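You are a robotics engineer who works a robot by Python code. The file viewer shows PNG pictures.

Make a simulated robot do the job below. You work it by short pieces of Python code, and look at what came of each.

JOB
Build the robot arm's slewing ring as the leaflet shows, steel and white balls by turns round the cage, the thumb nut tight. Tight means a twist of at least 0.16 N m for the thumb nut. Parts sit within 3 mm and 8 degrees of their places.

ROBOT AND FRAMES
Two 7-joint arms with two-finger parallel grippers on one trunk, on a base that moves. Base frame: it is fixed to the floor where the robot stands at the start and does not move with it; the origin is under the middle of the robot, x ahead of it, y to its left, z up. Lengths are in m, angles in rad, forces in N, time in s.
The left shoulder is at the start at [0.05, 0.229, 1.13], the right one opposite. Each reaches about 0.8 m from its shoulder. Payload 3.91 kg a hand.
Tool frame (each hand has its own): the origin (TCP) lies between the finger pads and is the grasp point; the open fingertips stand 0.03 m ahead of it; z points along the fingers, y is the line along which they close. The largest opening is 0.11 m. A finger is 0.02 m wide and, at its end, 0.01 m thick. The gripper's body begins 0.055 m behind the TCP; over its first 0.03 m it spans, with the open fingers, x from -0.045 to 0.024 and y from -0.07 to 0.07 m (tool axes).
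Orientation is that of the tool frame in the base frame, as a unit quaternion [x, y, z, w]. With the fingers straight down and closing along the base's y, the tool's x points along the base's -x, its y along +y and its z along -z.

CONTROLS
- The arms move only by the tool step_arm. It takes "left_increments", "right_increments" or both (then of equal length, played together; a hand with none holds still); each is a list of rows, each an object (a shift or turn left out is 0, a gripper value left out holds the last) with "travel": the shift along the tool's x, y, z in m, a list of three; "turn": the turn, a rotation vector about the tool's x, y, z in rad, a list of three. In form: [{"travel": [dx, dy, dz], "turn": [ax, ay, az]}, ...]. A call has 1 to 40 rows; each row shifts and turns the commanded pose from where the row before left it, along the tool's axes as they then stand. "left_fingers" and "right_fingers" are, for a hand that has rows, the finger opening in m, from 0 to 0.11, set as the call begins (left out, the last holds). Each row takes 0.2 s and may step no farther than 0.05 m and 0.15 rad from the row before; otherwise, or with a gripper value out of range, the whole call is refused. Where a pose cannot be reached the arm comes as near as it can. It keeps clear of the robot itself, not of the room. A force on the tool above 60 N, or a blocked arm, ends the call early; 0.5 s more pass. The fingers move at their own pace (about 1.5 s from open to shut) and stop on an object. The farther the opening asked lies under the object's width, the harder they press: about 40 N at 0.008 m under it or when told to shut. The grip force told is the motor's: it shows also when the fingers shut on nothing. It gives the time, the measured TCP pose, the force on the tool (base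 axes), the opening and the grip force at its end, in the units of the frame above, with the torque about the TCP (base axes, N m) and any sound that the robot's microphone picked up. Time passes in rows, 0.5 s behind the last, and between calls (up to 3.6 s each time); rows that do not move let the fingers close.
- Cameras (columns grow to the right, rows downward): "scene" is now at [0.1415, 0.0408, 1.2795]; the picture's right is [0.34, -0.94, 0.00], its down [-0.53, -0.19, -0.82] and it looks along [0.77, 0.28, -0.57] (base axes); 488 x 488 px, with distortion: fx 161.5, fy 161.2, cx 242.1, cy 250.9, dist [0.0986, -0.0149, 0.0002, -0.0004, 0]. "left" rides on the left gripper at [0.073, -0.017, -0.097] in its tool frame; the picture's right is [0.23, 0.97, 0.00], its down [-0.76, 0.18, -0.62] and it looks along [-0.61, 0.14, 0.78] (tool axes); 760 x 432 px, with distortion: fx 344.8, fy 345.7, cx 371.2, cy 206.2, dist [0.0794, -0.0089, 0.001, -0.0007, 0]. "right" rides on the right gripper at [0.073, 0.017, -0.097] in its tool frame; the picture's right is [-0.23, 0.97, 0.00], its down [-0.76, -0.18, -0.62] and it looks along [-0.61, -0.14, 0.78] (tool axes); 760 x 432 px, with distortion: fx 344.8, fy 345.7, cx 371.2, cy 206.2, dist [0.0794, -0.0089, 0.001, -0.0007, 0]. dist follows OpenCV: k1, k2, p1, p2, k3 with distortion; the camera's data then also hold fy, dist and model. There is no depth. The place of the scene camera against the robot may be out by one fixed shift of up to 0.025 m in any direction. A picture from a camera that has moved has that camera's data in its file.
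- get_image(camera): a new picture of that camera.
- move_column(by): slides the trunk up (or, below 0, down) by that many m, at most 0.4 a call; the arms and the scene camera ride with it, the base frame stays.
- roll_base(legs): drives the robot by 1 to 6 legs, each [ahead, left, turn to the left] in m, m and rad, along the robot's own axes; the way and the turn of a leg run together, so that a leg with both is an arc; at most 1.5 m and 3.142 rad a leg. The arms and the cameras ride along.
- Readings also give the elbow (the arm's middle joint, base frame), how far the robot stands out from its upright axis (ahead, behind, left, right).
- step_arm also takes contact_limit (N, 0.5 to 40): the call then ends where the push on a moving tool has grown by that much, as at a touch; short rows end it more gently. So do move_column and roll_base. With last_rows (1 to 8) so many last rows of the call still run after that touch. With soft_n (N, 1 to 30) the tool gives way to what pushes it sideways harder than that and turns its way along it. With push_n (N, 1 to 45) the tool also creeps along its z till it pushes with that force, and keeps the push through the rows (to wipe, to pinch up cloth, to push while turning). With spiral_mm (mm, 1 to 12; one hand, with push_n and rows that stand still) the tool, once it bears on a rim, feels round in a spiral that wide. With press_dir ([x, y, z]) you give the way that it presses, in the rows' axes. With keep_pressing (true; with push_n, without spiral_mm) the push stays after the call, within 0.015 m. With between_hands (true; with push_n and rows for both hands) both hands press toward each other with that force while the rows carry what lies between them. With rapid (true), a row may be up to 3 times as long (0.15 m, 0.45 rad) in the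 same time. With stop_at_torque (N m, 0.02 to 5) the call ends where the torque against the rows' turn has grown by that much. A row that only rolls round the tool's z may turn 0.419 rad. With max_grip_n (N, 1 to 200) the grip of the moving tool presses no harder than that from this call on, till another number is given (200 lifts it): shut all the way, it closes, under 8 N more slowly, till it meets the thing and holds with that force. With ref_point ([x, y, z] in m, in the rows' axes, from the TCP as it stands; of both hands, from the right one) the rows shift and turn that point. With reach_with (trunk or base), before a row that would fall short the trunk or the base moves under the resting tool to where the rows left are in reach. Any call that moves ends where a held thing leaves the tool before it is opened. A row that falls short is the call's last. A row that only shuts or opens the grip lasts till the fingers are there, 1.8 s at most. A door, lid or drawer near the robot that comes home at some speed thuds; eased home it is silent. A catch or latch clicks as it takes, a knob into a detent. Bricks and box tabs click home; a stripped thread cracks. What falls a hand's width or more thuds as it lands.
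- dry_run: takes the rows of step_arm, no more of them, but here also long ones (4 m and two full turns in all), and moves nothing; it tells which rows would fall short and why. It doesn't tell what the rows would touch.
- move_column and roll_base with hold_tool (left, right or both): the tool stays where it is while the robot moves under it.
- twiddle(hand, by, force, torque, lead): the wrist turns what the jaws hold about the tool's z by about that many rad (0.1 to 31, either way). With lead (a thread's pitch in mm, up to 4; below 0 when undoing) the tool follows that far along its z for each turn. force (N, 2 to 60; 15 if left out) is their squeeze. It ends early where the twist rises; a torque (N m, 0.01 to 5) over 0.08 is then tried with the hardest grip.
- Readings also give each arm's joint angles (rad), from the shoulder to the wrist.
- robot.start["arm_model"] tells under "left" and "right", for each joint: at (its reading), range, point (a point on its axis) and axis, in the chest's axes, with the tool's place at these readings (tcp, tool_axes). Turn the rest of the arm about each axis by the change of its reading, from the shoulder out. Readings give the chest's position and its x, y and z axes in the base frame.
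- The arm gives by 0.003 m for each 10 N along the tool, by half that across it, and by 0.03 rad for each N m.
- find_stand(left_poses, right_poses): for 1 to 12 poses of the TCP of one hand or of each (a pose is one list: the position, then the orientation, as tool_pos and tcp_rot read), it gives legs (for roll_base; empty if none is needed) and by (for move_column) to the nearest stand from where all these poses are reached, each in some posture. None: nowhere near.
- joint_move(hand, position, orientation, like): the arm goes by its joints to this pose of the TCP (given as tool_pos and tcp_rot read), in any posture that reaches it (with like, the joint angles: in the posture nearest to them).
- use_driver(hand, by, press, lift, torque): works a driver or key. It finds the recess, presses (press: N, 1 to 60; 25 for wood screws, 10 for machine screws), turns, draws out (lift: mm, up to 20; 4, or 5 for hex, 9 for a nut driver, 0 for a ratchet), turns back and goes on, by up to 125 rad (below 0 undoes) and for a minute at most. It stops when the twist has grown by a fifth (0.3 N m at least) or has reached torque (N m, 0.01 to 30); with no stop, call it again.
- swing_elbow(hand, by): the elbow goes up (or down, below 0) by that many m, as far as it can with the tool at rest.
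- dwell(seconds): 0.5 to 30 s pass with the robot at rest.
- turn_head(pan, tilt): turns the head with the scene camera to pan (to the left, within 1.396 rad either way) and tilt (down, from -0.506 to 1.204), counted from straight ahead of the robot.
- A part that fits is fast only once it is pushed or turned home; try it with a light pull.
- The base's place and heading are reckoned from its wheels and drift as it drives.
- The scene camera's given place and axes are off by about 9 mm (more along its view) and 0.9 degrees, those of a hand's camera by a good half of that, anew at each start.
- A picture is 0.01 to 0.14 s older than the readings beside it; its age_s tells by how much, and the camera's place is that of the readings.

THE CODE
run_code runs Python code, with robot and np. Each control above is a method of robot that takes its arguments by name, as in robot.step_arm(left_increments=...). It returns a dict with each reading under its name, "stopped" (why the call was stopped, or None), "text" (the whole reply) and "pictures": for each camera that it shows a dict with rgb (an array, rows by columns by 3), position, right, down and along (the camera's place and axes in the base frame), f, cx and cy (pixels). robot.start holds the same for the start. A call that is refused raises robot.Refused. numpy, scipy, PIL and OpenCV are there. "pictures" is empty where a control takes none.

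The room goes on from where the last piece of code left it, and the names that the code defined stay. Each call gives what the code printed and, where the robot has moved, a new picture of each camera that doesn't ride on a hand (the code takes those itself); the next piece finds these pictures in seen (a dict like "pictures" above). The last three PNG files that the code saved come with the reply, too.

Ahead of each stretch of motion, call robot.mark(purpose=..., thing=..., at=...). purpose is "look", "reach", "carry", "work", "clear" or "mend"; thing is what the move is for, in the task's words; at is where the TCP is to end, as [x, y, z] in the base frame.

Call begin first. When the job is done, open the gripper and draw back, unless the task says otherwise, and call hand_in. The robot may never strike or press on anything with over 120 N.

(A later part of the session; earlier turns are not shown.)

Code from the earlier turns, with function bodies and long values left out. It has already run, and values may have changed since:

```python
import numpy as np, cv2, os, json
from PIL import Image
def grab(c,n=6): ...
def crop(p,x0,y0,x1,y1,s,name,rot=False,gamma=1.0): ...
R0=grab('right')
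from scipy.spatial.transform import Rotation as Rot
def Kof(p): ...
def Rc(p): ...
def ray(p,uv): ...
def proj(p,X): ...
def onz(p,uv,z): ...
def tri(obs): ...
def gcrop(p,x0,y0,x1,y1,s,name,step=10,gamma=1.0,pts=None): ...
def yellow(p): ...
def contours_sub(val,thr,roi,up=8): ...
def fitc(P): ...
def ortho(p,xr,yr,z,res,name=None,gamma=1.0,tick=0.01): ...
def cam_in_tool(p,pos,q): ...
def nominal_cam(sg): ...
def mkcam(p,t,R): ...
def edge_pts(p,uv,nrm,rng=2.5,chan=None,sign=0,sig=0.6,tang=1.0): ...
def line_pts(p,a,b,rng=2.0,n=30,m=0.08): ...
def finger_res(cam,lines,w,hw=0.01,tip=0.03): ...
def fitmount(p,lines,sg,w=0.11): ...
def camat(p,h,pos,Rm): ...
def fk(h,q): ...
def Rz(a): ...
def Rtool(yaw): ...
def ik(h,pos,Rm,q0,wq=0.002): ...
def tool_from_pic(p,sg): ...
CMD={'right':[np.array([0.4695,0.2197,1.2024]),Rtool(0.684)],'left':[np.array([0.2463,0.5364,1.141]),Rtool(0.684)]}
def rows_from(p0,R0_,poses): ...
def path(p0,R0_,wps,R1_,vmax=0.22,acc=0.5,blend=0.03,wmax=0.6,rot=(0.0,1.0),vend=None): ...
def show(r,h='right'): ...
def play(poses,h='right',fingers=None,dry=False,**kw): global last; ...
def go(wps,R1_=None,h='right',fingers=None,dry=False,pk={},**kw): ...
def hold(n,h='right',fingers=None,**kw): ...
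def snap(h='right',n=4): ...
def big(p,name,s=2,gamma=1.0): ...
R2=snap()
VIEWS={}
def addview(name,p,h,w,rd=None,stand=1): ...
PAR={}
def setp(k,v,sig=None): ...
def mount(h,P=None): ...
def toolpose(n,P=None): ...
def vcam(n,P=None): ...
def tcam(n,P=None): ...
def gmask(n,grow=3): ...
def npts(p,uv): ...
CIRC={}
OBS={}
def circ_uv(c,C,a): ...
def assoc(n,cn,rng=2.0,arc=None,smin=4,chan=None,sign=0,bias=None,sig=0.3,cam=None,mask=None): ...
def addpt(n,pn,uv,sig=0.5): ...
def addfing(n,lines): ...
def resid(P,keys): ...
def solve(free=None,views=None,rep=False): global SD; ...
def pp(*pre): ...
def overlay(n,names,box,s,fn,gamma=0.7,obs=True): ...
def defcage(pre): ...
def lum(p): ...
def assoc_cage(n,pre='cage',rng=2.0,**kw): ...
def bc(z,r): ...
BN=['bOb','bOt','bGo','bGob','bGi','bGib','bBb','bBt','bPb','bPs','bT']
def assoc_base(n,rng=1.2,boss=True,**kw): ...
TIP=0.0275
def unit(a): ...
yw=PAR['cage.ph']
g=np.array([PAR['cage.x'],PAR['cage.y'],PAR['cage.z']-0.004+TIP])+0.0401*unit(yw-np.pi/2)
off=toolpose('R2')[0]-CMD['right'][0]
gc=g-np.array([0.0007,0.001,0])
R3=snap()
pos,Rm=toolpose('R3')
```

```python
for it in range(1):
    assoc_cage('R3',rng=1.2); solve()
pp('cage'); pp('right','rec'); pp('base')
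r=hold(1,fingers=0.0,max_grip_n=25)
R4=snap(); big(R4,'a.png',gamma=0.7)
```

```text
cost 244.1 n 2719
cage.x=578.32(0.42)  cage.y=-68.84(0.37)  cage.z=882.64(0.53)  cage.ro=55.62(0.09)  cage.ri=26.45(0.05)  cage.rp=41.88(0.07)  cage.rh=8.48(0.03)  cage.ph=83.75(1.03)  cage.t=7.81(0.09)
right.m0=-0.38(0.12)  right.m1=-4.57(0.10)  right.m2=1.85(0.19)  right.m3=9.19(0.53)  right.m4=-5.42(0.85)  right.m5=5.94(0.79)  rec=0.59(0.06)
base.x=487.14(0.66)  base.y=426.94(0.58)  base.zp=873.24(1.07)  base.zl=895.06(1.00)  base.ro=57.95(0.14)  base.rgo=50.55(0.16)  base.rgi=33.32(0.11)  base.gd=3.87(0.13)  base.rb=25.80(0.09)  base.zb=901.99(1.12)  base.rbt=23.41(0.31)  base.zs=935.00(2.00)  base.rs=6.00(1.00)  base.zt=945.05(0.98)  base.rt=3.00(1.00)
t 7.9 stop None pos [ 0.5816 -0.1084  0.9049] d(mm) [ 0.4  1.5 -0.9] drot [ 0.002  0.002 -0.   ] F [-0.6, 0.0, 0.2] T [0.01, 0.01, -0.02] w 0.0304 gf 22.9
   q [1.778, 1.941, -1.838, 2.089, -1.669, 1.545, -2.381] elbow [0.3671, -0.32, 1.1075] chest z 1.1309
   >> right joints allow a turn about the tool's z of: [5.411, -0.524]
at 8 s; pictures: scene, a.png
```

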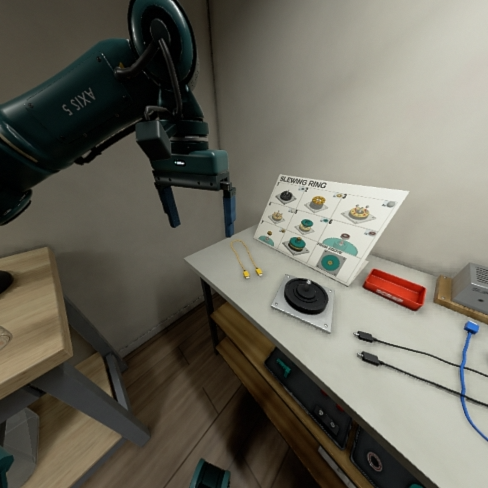

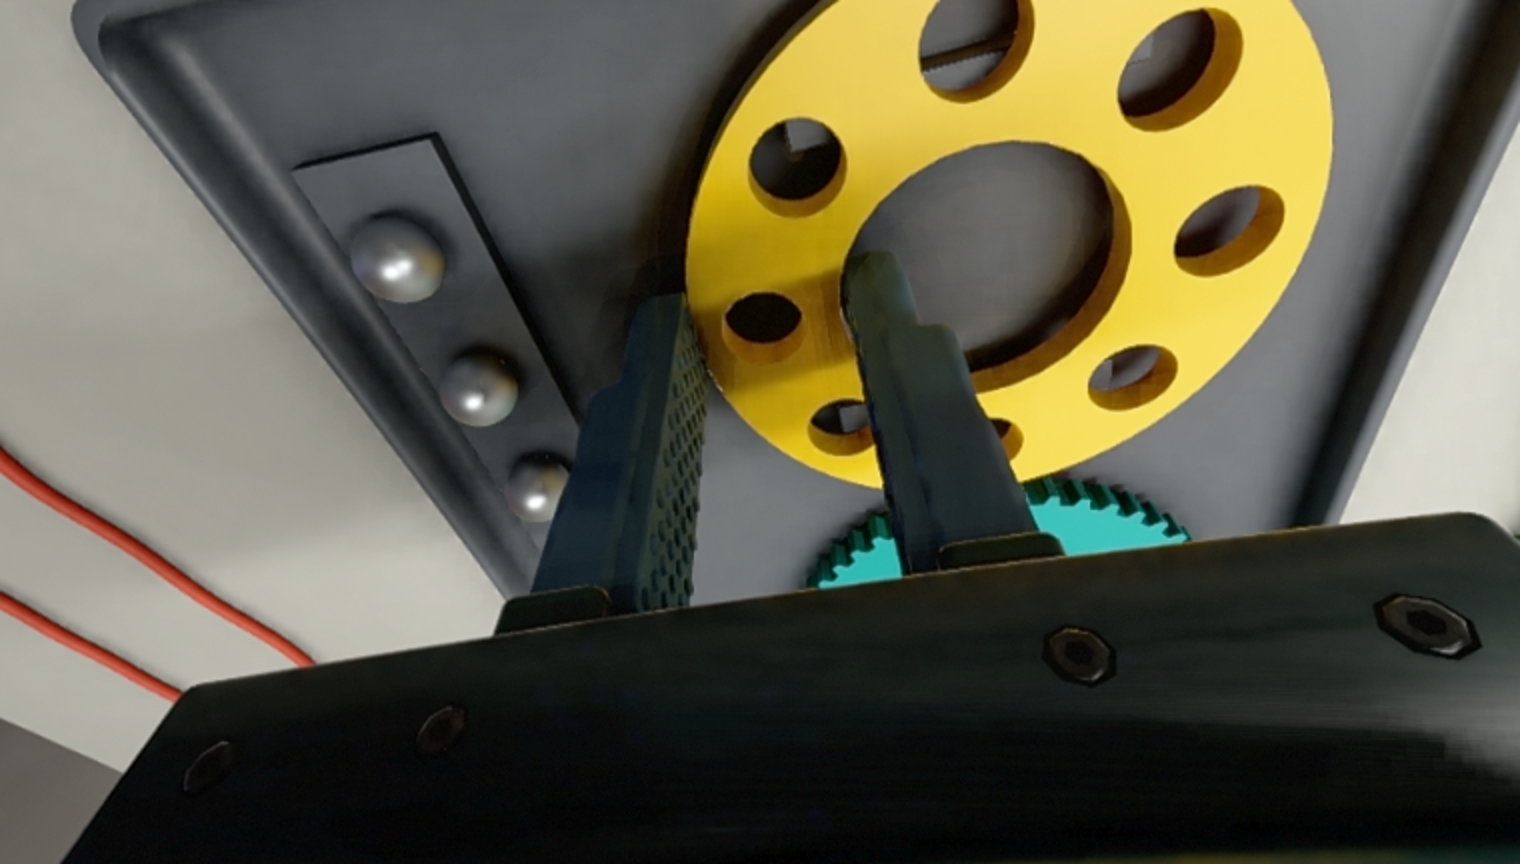

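```python
c=tcam('R2')
for uv in [(466,124),(478,156),(496,158),(520,205),(550,258)]:
    d=ray(c,uv)[0]; X=c['position']+d*(0.0098-c['position'][0])/d[0]; print(uv,'thick',round((X[1]-0.022)*1000,1),'above tip',round((TIP-X[2])*1000,1))
yb=np.arctan2(PAR['scr1.1']-PAR['scr2.1'],PAR['scr1.0']-PAR['scr2.0']); print(np.degrees(yb))
B=np.array([PAR['base.x'],PAR['base.y'],0])
pl=B+0.0401*unit(yb-np.pi/2)
p0=CMD['right'][0]
wps=[p0+[0,0,0.095],pl+[0,0,1.005],pl+[0,0,0.926+TIP]]
pk=dict(vmax=0.22,acc=0.3,blend=[0.07,0.035],rot=(0.1,0.85))
go(wps,Rtool(yb),dry=True,pk=pk)
robot.mark(purpose='carry',thing='cage',at=(pl+[0,0,0.902+TIP]).round(4).tolist())
r=go(wps,Rtool(yb),pk=pk)
R5=snap(); L5=grab('left'); big(R5,'a.png',gamma=0.7); gcrop(L5,0,0,260,200,5,'b.png',gamma=0.7)
```

```text
(466, 124) thick 10.1 above tip 4.8
(478, 156) thick 9.4 above tip 27.1
(496, 158) thick 14.0 above tip 30.1
(520, 205) thick 13.8 above tip 53.0
(550, 258) thick 14.1 above tip 71.0
29.5715177024683
18 every row is in reach
t 11.9 stop None pos [0.5061 0.3942 0.9553] d(mm) [-0.8  2.1  1.8] drot [ 0.001 -0.002 -0.002] F [-0.5, 1.2, 0.0] T [0.0, -0.01, -0.03] w 0.0303 gf 22.8
   q [1.686, 0.319, -1.693, 1.365, -1.447, 1.508, -1.936] elbow [0.533, 0.0935, 1.1611] chest z 1.1285
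   >> right joints allow a turn about the tool's z of: [5.236, -1.047]
at 12 s; pictures: scene, a.png, b.png
```

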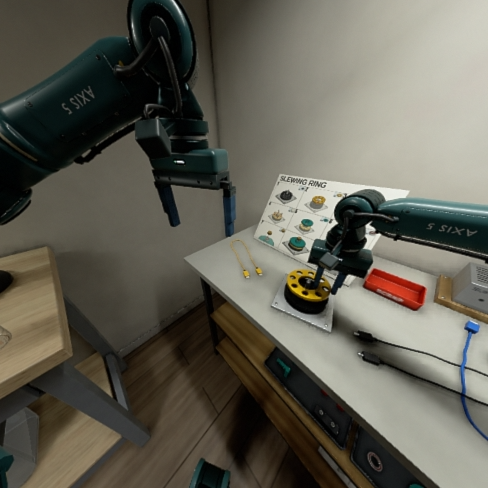

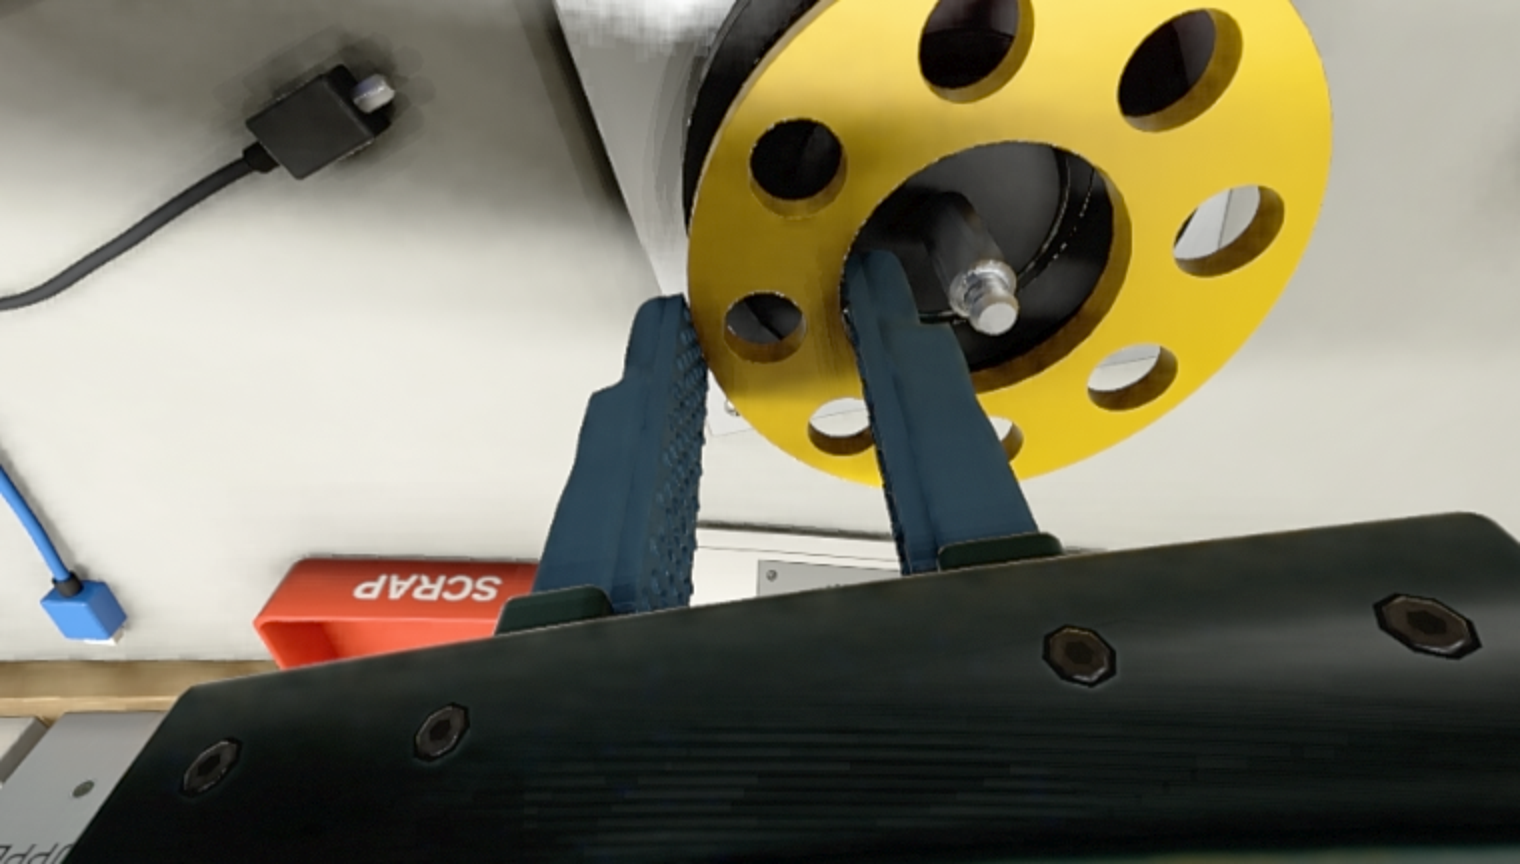

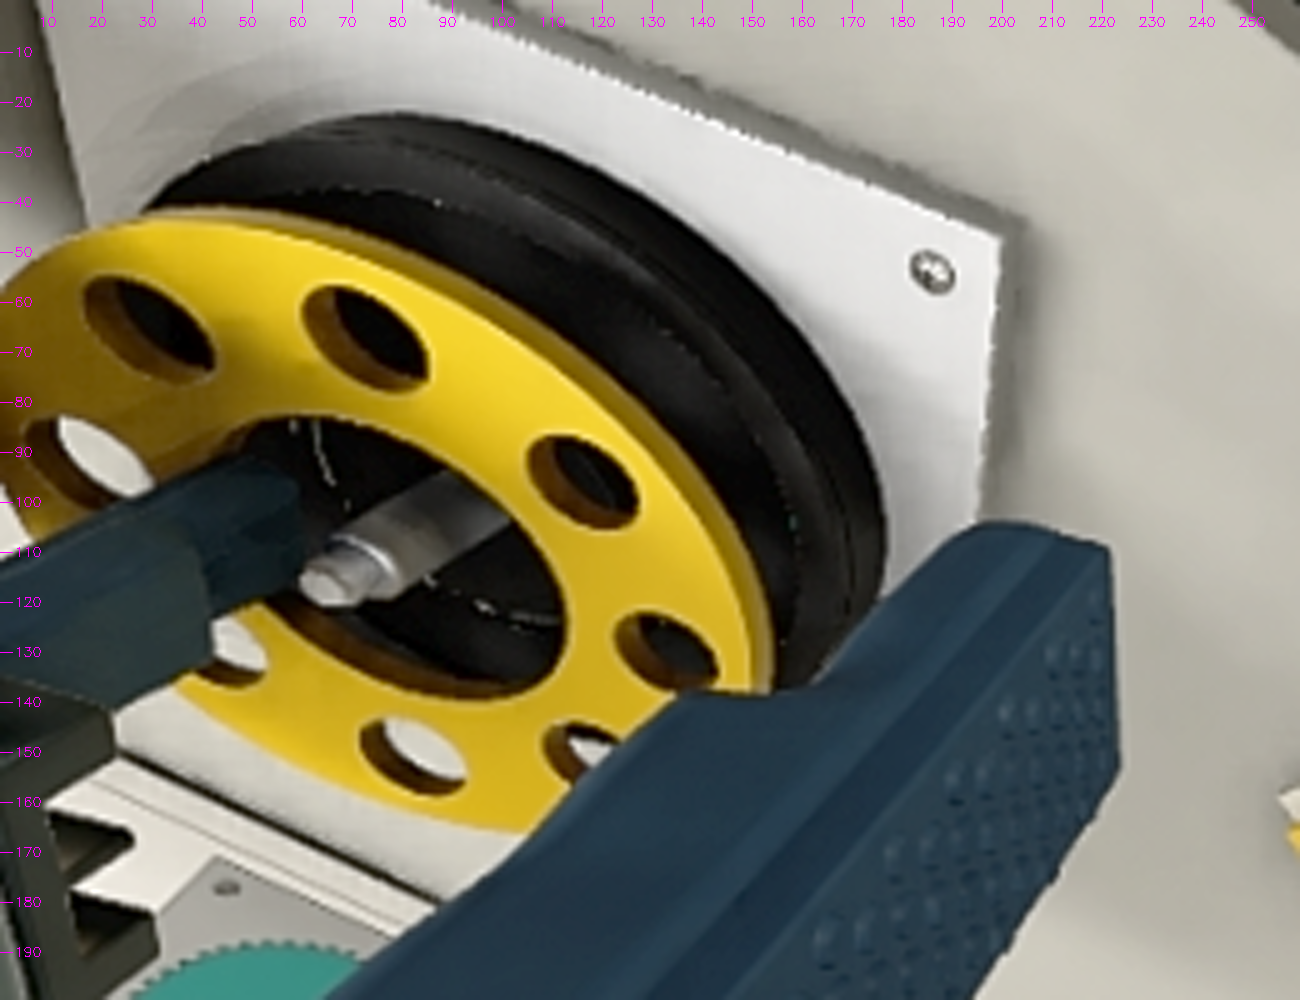

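```python
addview('R5',R5,'right',0.0303,R5['rd']); addview('L5',L5,'left',0.11,R5['rd'])
# in-hand pose from R3 fit -> initial guess
pos,Rm=toolpose('R5')
cc=pos+Rm@np.array([0,0.0401,TIP-0.005])
for k,v in zip('xyz',cc): setp('c5.'+k,v)
setp('c5.ph',yb); defcage('c5')
def blob(p,uv,rad=7,frac=0.5):
    u,v=int(round(uv[0])),int(round(uv[1])); L=lum(p); cs=contours_sub(L,frac,(u-rad,v-rad,u+rad+1,v+rad+1))
    cs=[c for c in cs if cv2.pointPolygonTest(c.astype(np.float32),(float(uv[0]),float(uv[1])),False)>0]
    e=cv2.fitEllipse(cs[0].astype(np.float32)); return e
gcrop(R5,460,110,530,180,12,'a.png',step=5)
gcrop(L5,45,95,95,135,20,'b.png',step=5)
for rng in (6,2):
    assoc_cage('R5','c5',rng=rng); solve(['c5.'],['R5'])
pp('c5')
overlay('L5',['c5O','c5I','bOb','bT']+[f'c5H{i}' for i in range(8)],(0,0,220,180),6,'c.png')
```

```text
cost 422.7 n 399
cost 177.9 n 380
c5.x=486.65(0.01)  c5.y=428.86(0.02)  c5.z=931.33(0.04)  c5.ph=515.20(0.33)
at 12 s; pictures: a.png, b.png, c.png
```

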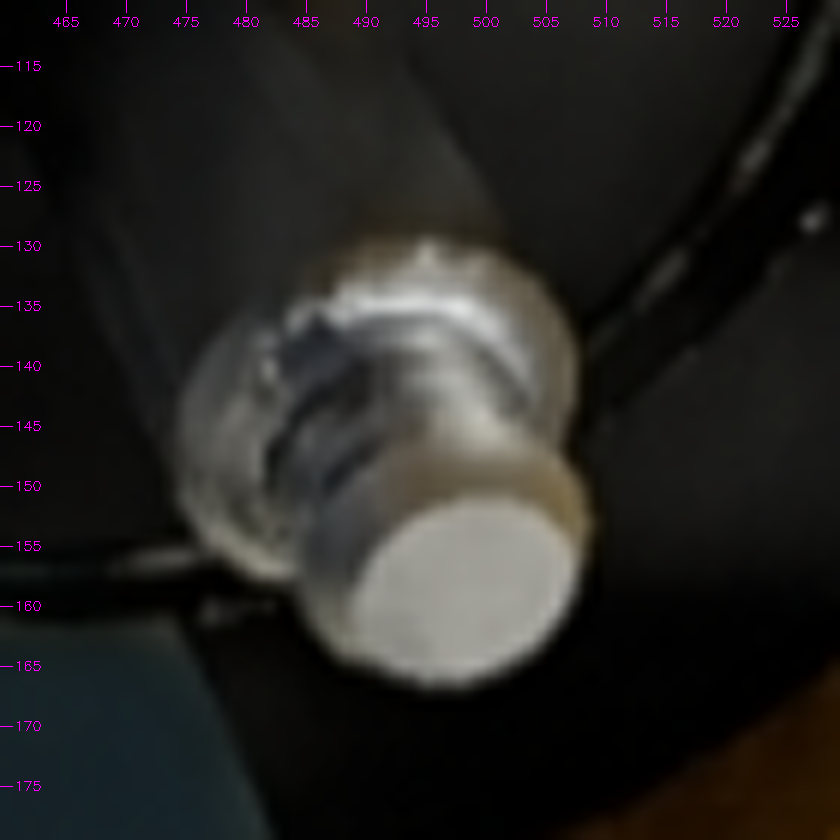

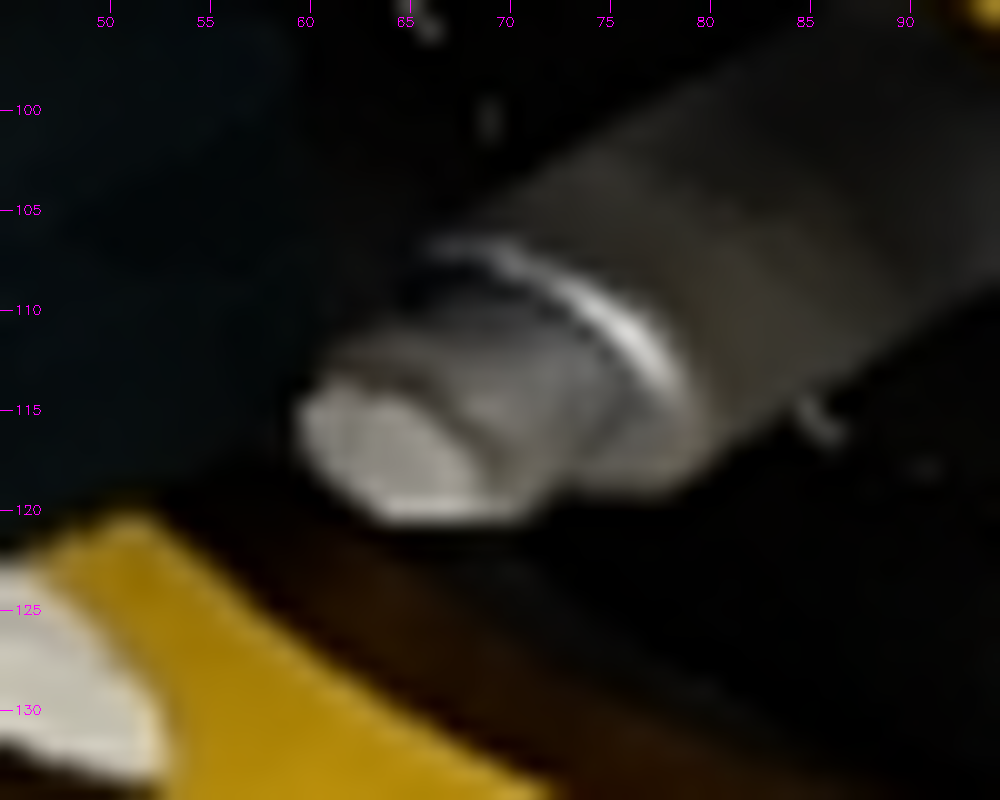

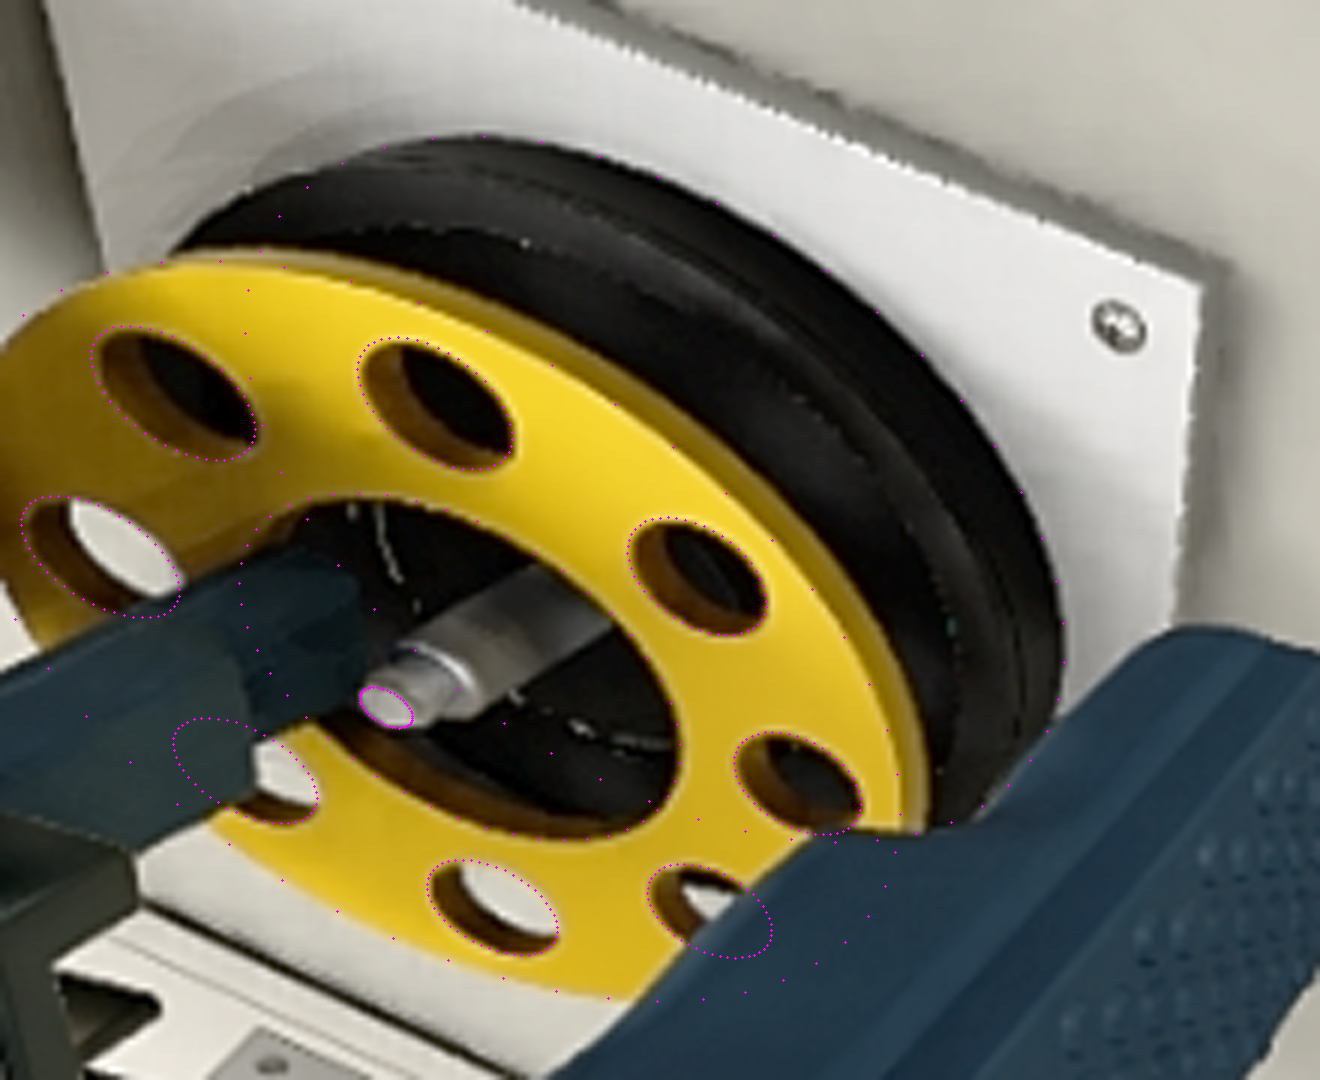

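```python
TILT={}  # circle name -> prefix with .x .y .z .tx .ty
def frame(cn,P):
    pre=TILT.get(cn)
    if pre is None: return None
    return Rot.from_rotvec([P[pre+'.tx'],P[pre+'.ty'],0]).as_matrix(),np.array([P[pre+'.x'],P[pre+'.y'],P[pre+'.z']])
def ocam(c,cn,P=None):
    F=frame(cn,P or PAR)
    if F is None: return c
    Q,pv=F; return mkcam(c,pv+Q.T@(c['position']-pv),Q.T@Rc(c))
_assoc=assoc
def assoc(n,cn,*a,**k): return _assoc(n,cn,*a,cam=ocam(vcam(n),cn),**k)
def resid(P,keys):
    cams={};out=[];fr={}
    for key in keys:
        o=OBS[key]; n=o['v']
        if n not in cams:
            t,R=mount(VIEWS[n]['h'],P); pos,Rm=toolpose(n,P); cams[n]=(pos+Rm@t,Rm@R,t,R)
        O,R,t,Rt=cams[n]
        pre=TILT.get(o.get('c'))
        if pre is not None:
            if pre not in fr: fr[pre]=frame(o['c'],P)
            Q,pv=fr[pre]; O=pv+Q.T@(O-pv); R=Q.T@R
        if o['t']=='c':
            C=CIRC[o['c']](P); d=o['d']@R.T; X=O+d*((C[2]-O[2])/d[:,2])[:,None]
            r=(np.hypot(X[:,0]-C[0],X[:,1]-C[1])-C[3])*o['sc']
            if o['bias']: r=r-o['bias'][1]*P[o['bias'][0]]
        elif o['t']=='s':
            C=CIRC[o['c']](P); v=np.array(C[:3])-O; D=np.linalg.norm(v)
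            r=(np.arccos(np.clip((o['d']@R.T)@v/D,-1,1))-np.arcsin(C[3]/D))*345
        elif o['t']=='p':
            v=R.T@(np.array(CIRC[o['c']](P)[:3])-O); r=(v[:2]/v[2]-o['d'][0,:2]/o['d'][0,2])*345
        else:
            y=o['s']*(VIEWS[n]['w']/2+P['rec'])
            Pt,D=(np.array([o['sx']*P['hw'],y,0]),np.array([0,0,1.])) if o['k']=='x' else (np.array([0,y,P['tip']]),np.array([1.,0,0]))
            nn=np.cross(Pt-t,D); r=(o['d']@Rt.T)@nn/np.linalg.norm(nn)*345
        out.append(r)
    return out
def overlay(n,names,box,s,fn,gamma=0.7,obs=True):
    c0=vcam(n); x0,y0,x1,y1=box; im=VIEWS[n]['p']['rgb'][y0:y1,x0:x1]; im=(255*(im/255.)**gamma).astype(np.uint8)
    im=cv2.resize(im,None,fx=s,fy=s,interpolation=cv2.INTER_CUBIC)
    f=lambda u:(int(round((u[0]-x0+0.5)*s-0.5)),int(round((u[1]-y0+0.5)*s-0.5)))
    for cn in names:
        for u in circ_uv(ocam(c0,cn),CIRC[cn](PAR),np.linspace(0,2*np.pi,48,endpoint=False)):
            if np.abs(u).max()<3000: cv2.circle(im,f(u),1,(255,0,255),-1)
        if obs and (n,cn) in OBS:
            for u in OBS[(n,cn)]['uv']: cv2.circle(im,f(u),1,(0,255,0),-1)
    Image.fromarray(im).save(fn)
def tiltable(pre,names,sig=0.02):
    setp(pre+'.tx',0,sig); setp(pre+'.ty',0,sig)
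    for cn in names: TILT[cn]=pre
cagenames=lambda pre:[pre+'O',pre+'I']+[pre+f'H{i}' for i in range(8)]
tiltable('c5',cagenames('c5'))
m=gmask('L5'); cv2.fillPoly(m,[np.array([(0,108),(52,88),(62,92),(62,120),(25,150),(0,160)],np.int32)],1)
addpt('R5','ptop',(498.3,158.9),0.4); addpt('L5','ptop',(64.3,117.2),0.4); addpt('L5','scr0',(186,54.2),0.5)
assoc('L5','bOb',1.2,arc=(0,65),chan=lum(L5),sign=1,bias=('L5.b',-1),smin=15)
for rng in (2.5,1.2):
    assoc_cage('L5','c5',rng=rng,mask=m); assoc_cage('R5','c5',rng=rng)
    assoc('R5','bOb',rng+1,arc=(20,25),chan=lum(R5),sign=1,bias=('R5.b',-1),smin=15)
    solve()
pp('c5'); pp('base'); pp('right','left','rec'); pp('R5','L5','L1')
pos,Rm=toolpose('R5'); print('tool',pos,(pos-CMD['right'][0])*1000,Rot.from_matrix(Rm@CMD['right'][1].T).as_rotvec())
print('cage in tool',Rm.T@(np.array([PAR['c5.'+k] for k in 'xyz'])-pos))
overlay('R5',cagenames('c5')+['bOb','bT','bPs','bBt','bPb'],(300,0,700,260),4,'a.png',0.5)
```

```text
cost 529.0 n 3398
cost 400.4 n 3381
c5.x=487.79(0.38)  c5.y=428.47(0.35)  c5.z=930.62(0.47)  c5.ph=515.39(1.13)  c5.tx=0.75(1.25)  c5.ty=-4.80(1.34)
base.x=486.00(0.39)  base.y=426.49(0.36)  base.zp=874.54(0.53)  base.zl=896.35(0.51)  base.ro=57.79(0.08)  base.rgo=50.37(0.12)  base.rgi=33.23(0.09)  base.gd=3.86(0.12)  base.rb=25.74(0.07)  base.zb=903.25(0.72)  base.rbt=23.35(0.31)  base.zs=935.00(2.00)  base.rs=6.00(1.00)  base.zt=946.36(0.51)  base.rt=3.00(1.00)
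right.m0=-0.41(0.11)  right.m1=-4.65(0.10)  right.m2=1.87(0.19)  right.m3=9.01(0.52)  right.m4=-5.12(0.80)  right.m5=5.33(0.71)  left.m0=-0.70(0.12)  left.m1=2.16(0.15)  left.m2=1.19(0.19)  left.m3=-5.04(0.65)  left.m4=3.71(1.03)  left.m5=-0.59(1.03)  rec=0.58(0.06)
L1.d0=0.02(0.44)  L1.d1=-0.13(0.44)  L1.d2=0.38(0.48)  L1.d3=-0.47(1.01)  L1.d4=-0.38(0.97)  L1.d5=-0.09(1.11)  L1.b=186.58(95.32)  R5.d0=1.17(0.34)  R5.d1=-0.42(0.32)  R5.d2=-0.68(0.40)  R5.d3=-0.02(1.01)  R5.d4=0.16(1.07)  R5.d5=0.17(1.01)  L5.d0=-0.24(0.41)  L5.d1=-0.09(0.42)  L5.d2=0.38(0.46)  L5.d3=-0.36(1.01)  L5.d4=-0.79(0.99)  L5.d5=-0.46(0.99)  R5.b=213.36(66.40)  L5.b=187.13(35.73)
tool [0.5071 0.3931 0.9546] [0.2053 1.0677 1.0592] [ 0.0017 -0.0019 -0.0025]
cage in tool [-0.0005  0.0403  0.024 ]
at 12 s; pictures: a.png
```

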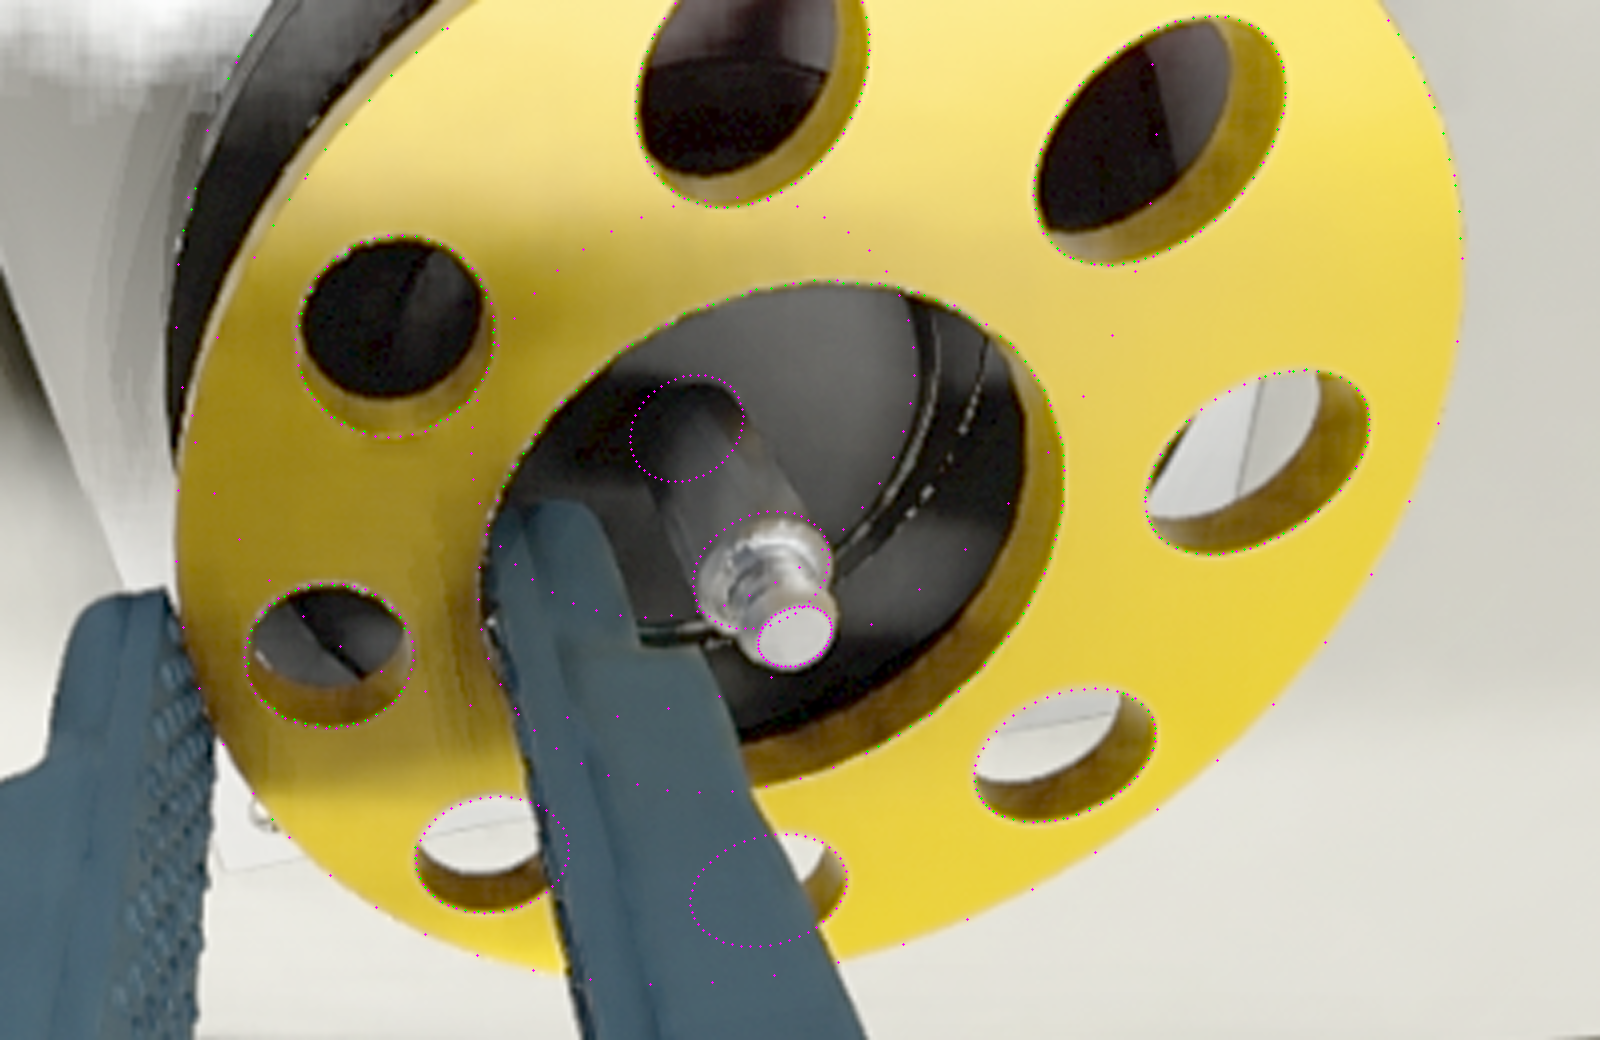

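```python
d=np.array([PAR['base.x']-PAR['c5.x'],PAR['base.y']-PAR['c5.y'],0]); dz=PAR['c5.z']-(PAR['base.zb']+0.0035)
p0=CMD['right'][0].copy(); print(d,dz)
r=go([p0+d+[0,0,-0.012],p0+d+[0,0,-dz]],pk=dict(vmax=0.024,acc=0.08,blend=0.005),contact_limit=5)
R6=snap(); L6=grab('left'); big(R6,'a.png',gamma=0.6); gcrop(L6,0,0,260,200,5,'b.png',gamma=0.7)
```

```text
[-0.0018 -0.002   0.    ] 0.023869650422464694
t 13.6 stop None pos [0.5053 0.3908 0.932 ] d(mm) [0.2 0.7 2.4] drot [ 0.002 -0.001 -0.002] F [0.0, 0.4, 3.3] T [0.05, 0.06, -0.01] w 0.0303 gf 22.4
   q [1.649, 0.326, -1.71, 1.386, -1.477, 1.47, -1.923] elbow [0.5336, 0.0949, 1.1468] chest z 1.1286
   >> right joints allow a turn about the tool's z of: [4.887, -1.047]
at 14 s; pictures: scene, a.png, b.png
```

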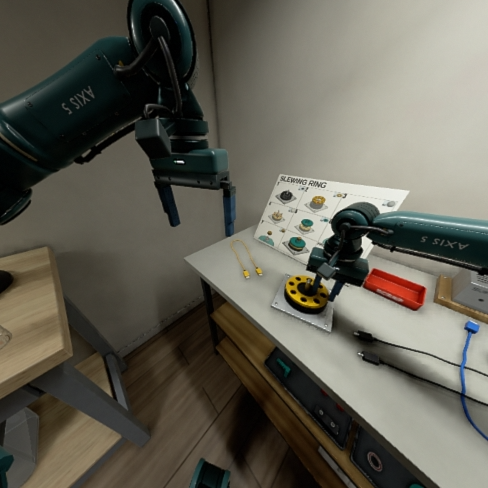

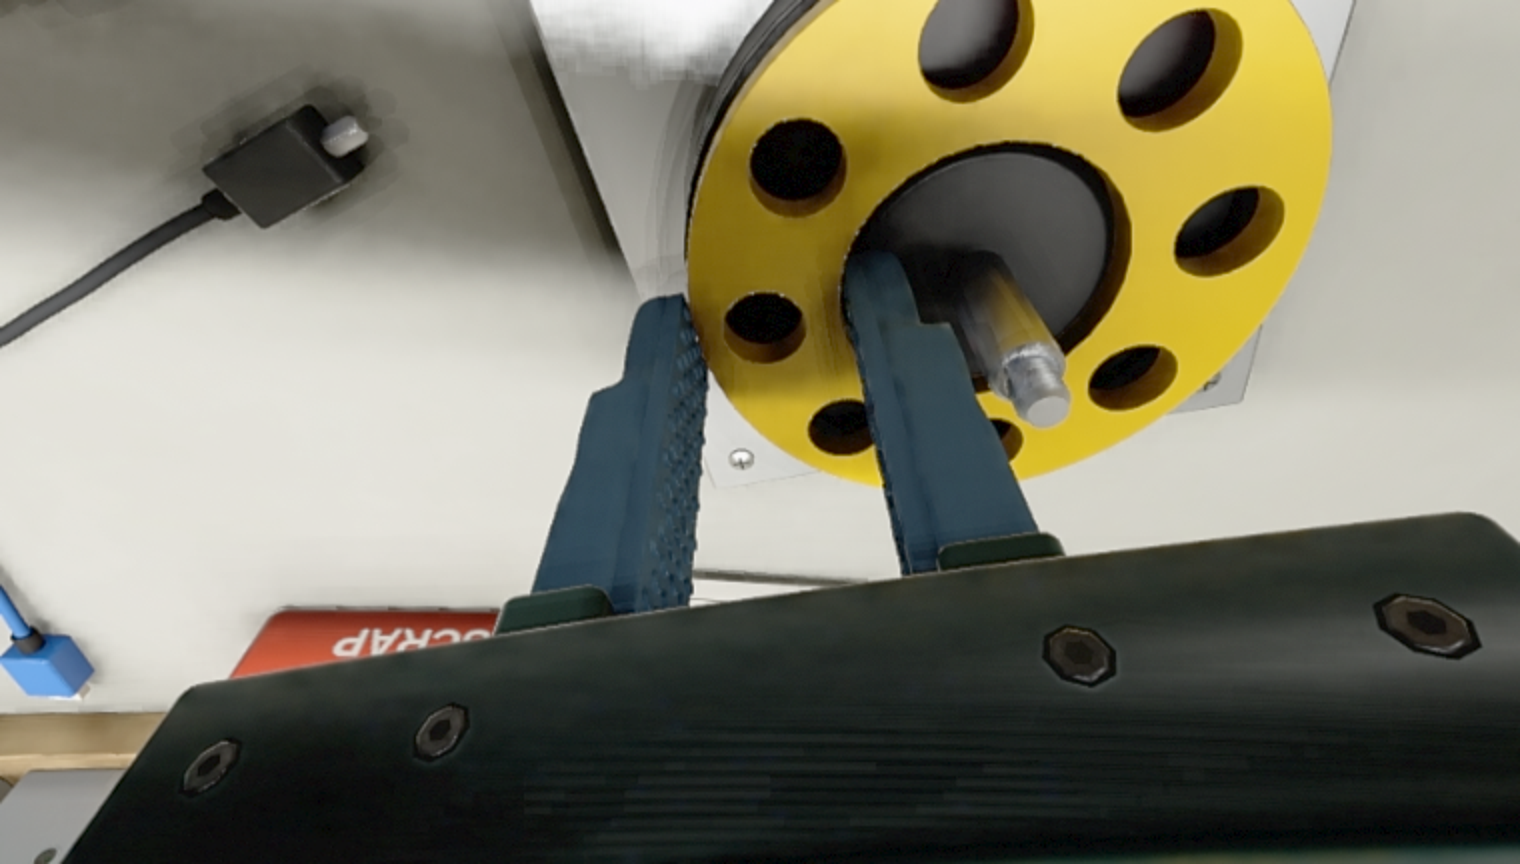

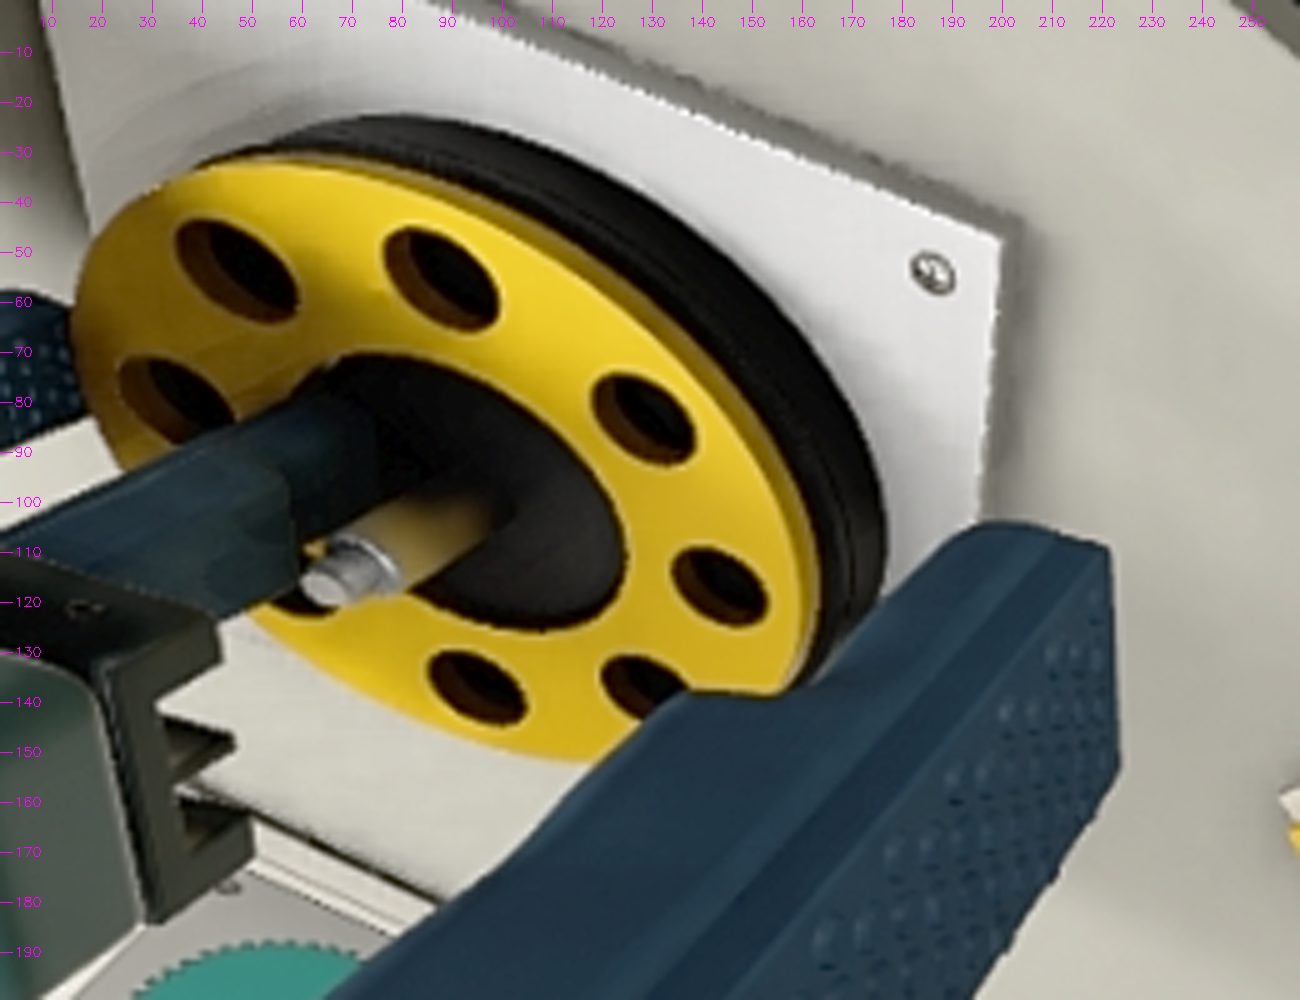

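```python
addview('R6',R6,'right',0.0303,R6['rd']); addview('L6',L6,'left',0.11,R6['rd'])
for k,v in zip('xyz',(PAR['base.x'],PAR['base.y'],0.9078)): setp('c6.'+k,v)
setp('c6.ph',yb); defcage('c6'); tiltable('c6',cagenames('c6'))
addpt('L6','ptop',(64.3,117.3),0.4); addpt('L6','scr0',(186.2,54.3),0.5); addpt('R6','ptop',(524,205),0.8); addpt('R6','scr1',(370.3,229.3),0.8)
assoc('L6','bOb',1.2,arc=(0,65),chan=lum(L6),sign=1,bias=('L6.b',-1),smin=15)
m=gmask('L6'); cv2.fillPoly(m,[np.array([(0,105),(66,72),(78,80),(105,100),(80,125),(25,150),(0,160)],np.int32)],1)
m2=gmask('R6'); cv2.fillPoly(m2,[np.array([(475,125),(505,120),(540,195),(530,220),(495,205)],np.int32)],1)
for rng in (4,1.2):
    assoc_cage('L6','c6',rng=rng,mask=m); assoc_cage('R6','c6',rng=rng,mask=m2)
    solve(['c6.','R6.','L6.'],['R6','L6'])
pp('c6'); pp('base.x','base.y','base.z')
gcrop(R3,130,55,300,270,6,'a.png',gamma=0.6)
gcrop(R2,150,0,380,320,4,'b.png',gamma=0.6)
gcrop(R0,370,120,460,285,8,'c.png',gamma=0.7)
```

```text
cost 137.3 n 719
cost 95.9 n 710
c6.x=485.73(0.17)  c6.y=425.75(0.09)  c6.z=908.47(0.24)  c6.ph=515.58(0.95)  c6.tx=1.59(1.15)  c6.ty=-4.39(1.17)
base.x=486.00(nan)  base.y=426.49(nan)  base.zp=874.54(nan)  base.zl=896.35(nan)  base.zb=903.25(nan)  base.zs=935.00(nan)  base.zt=946.36(nan)
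at 14 s; pictures: a.png, b.png, c.png
```

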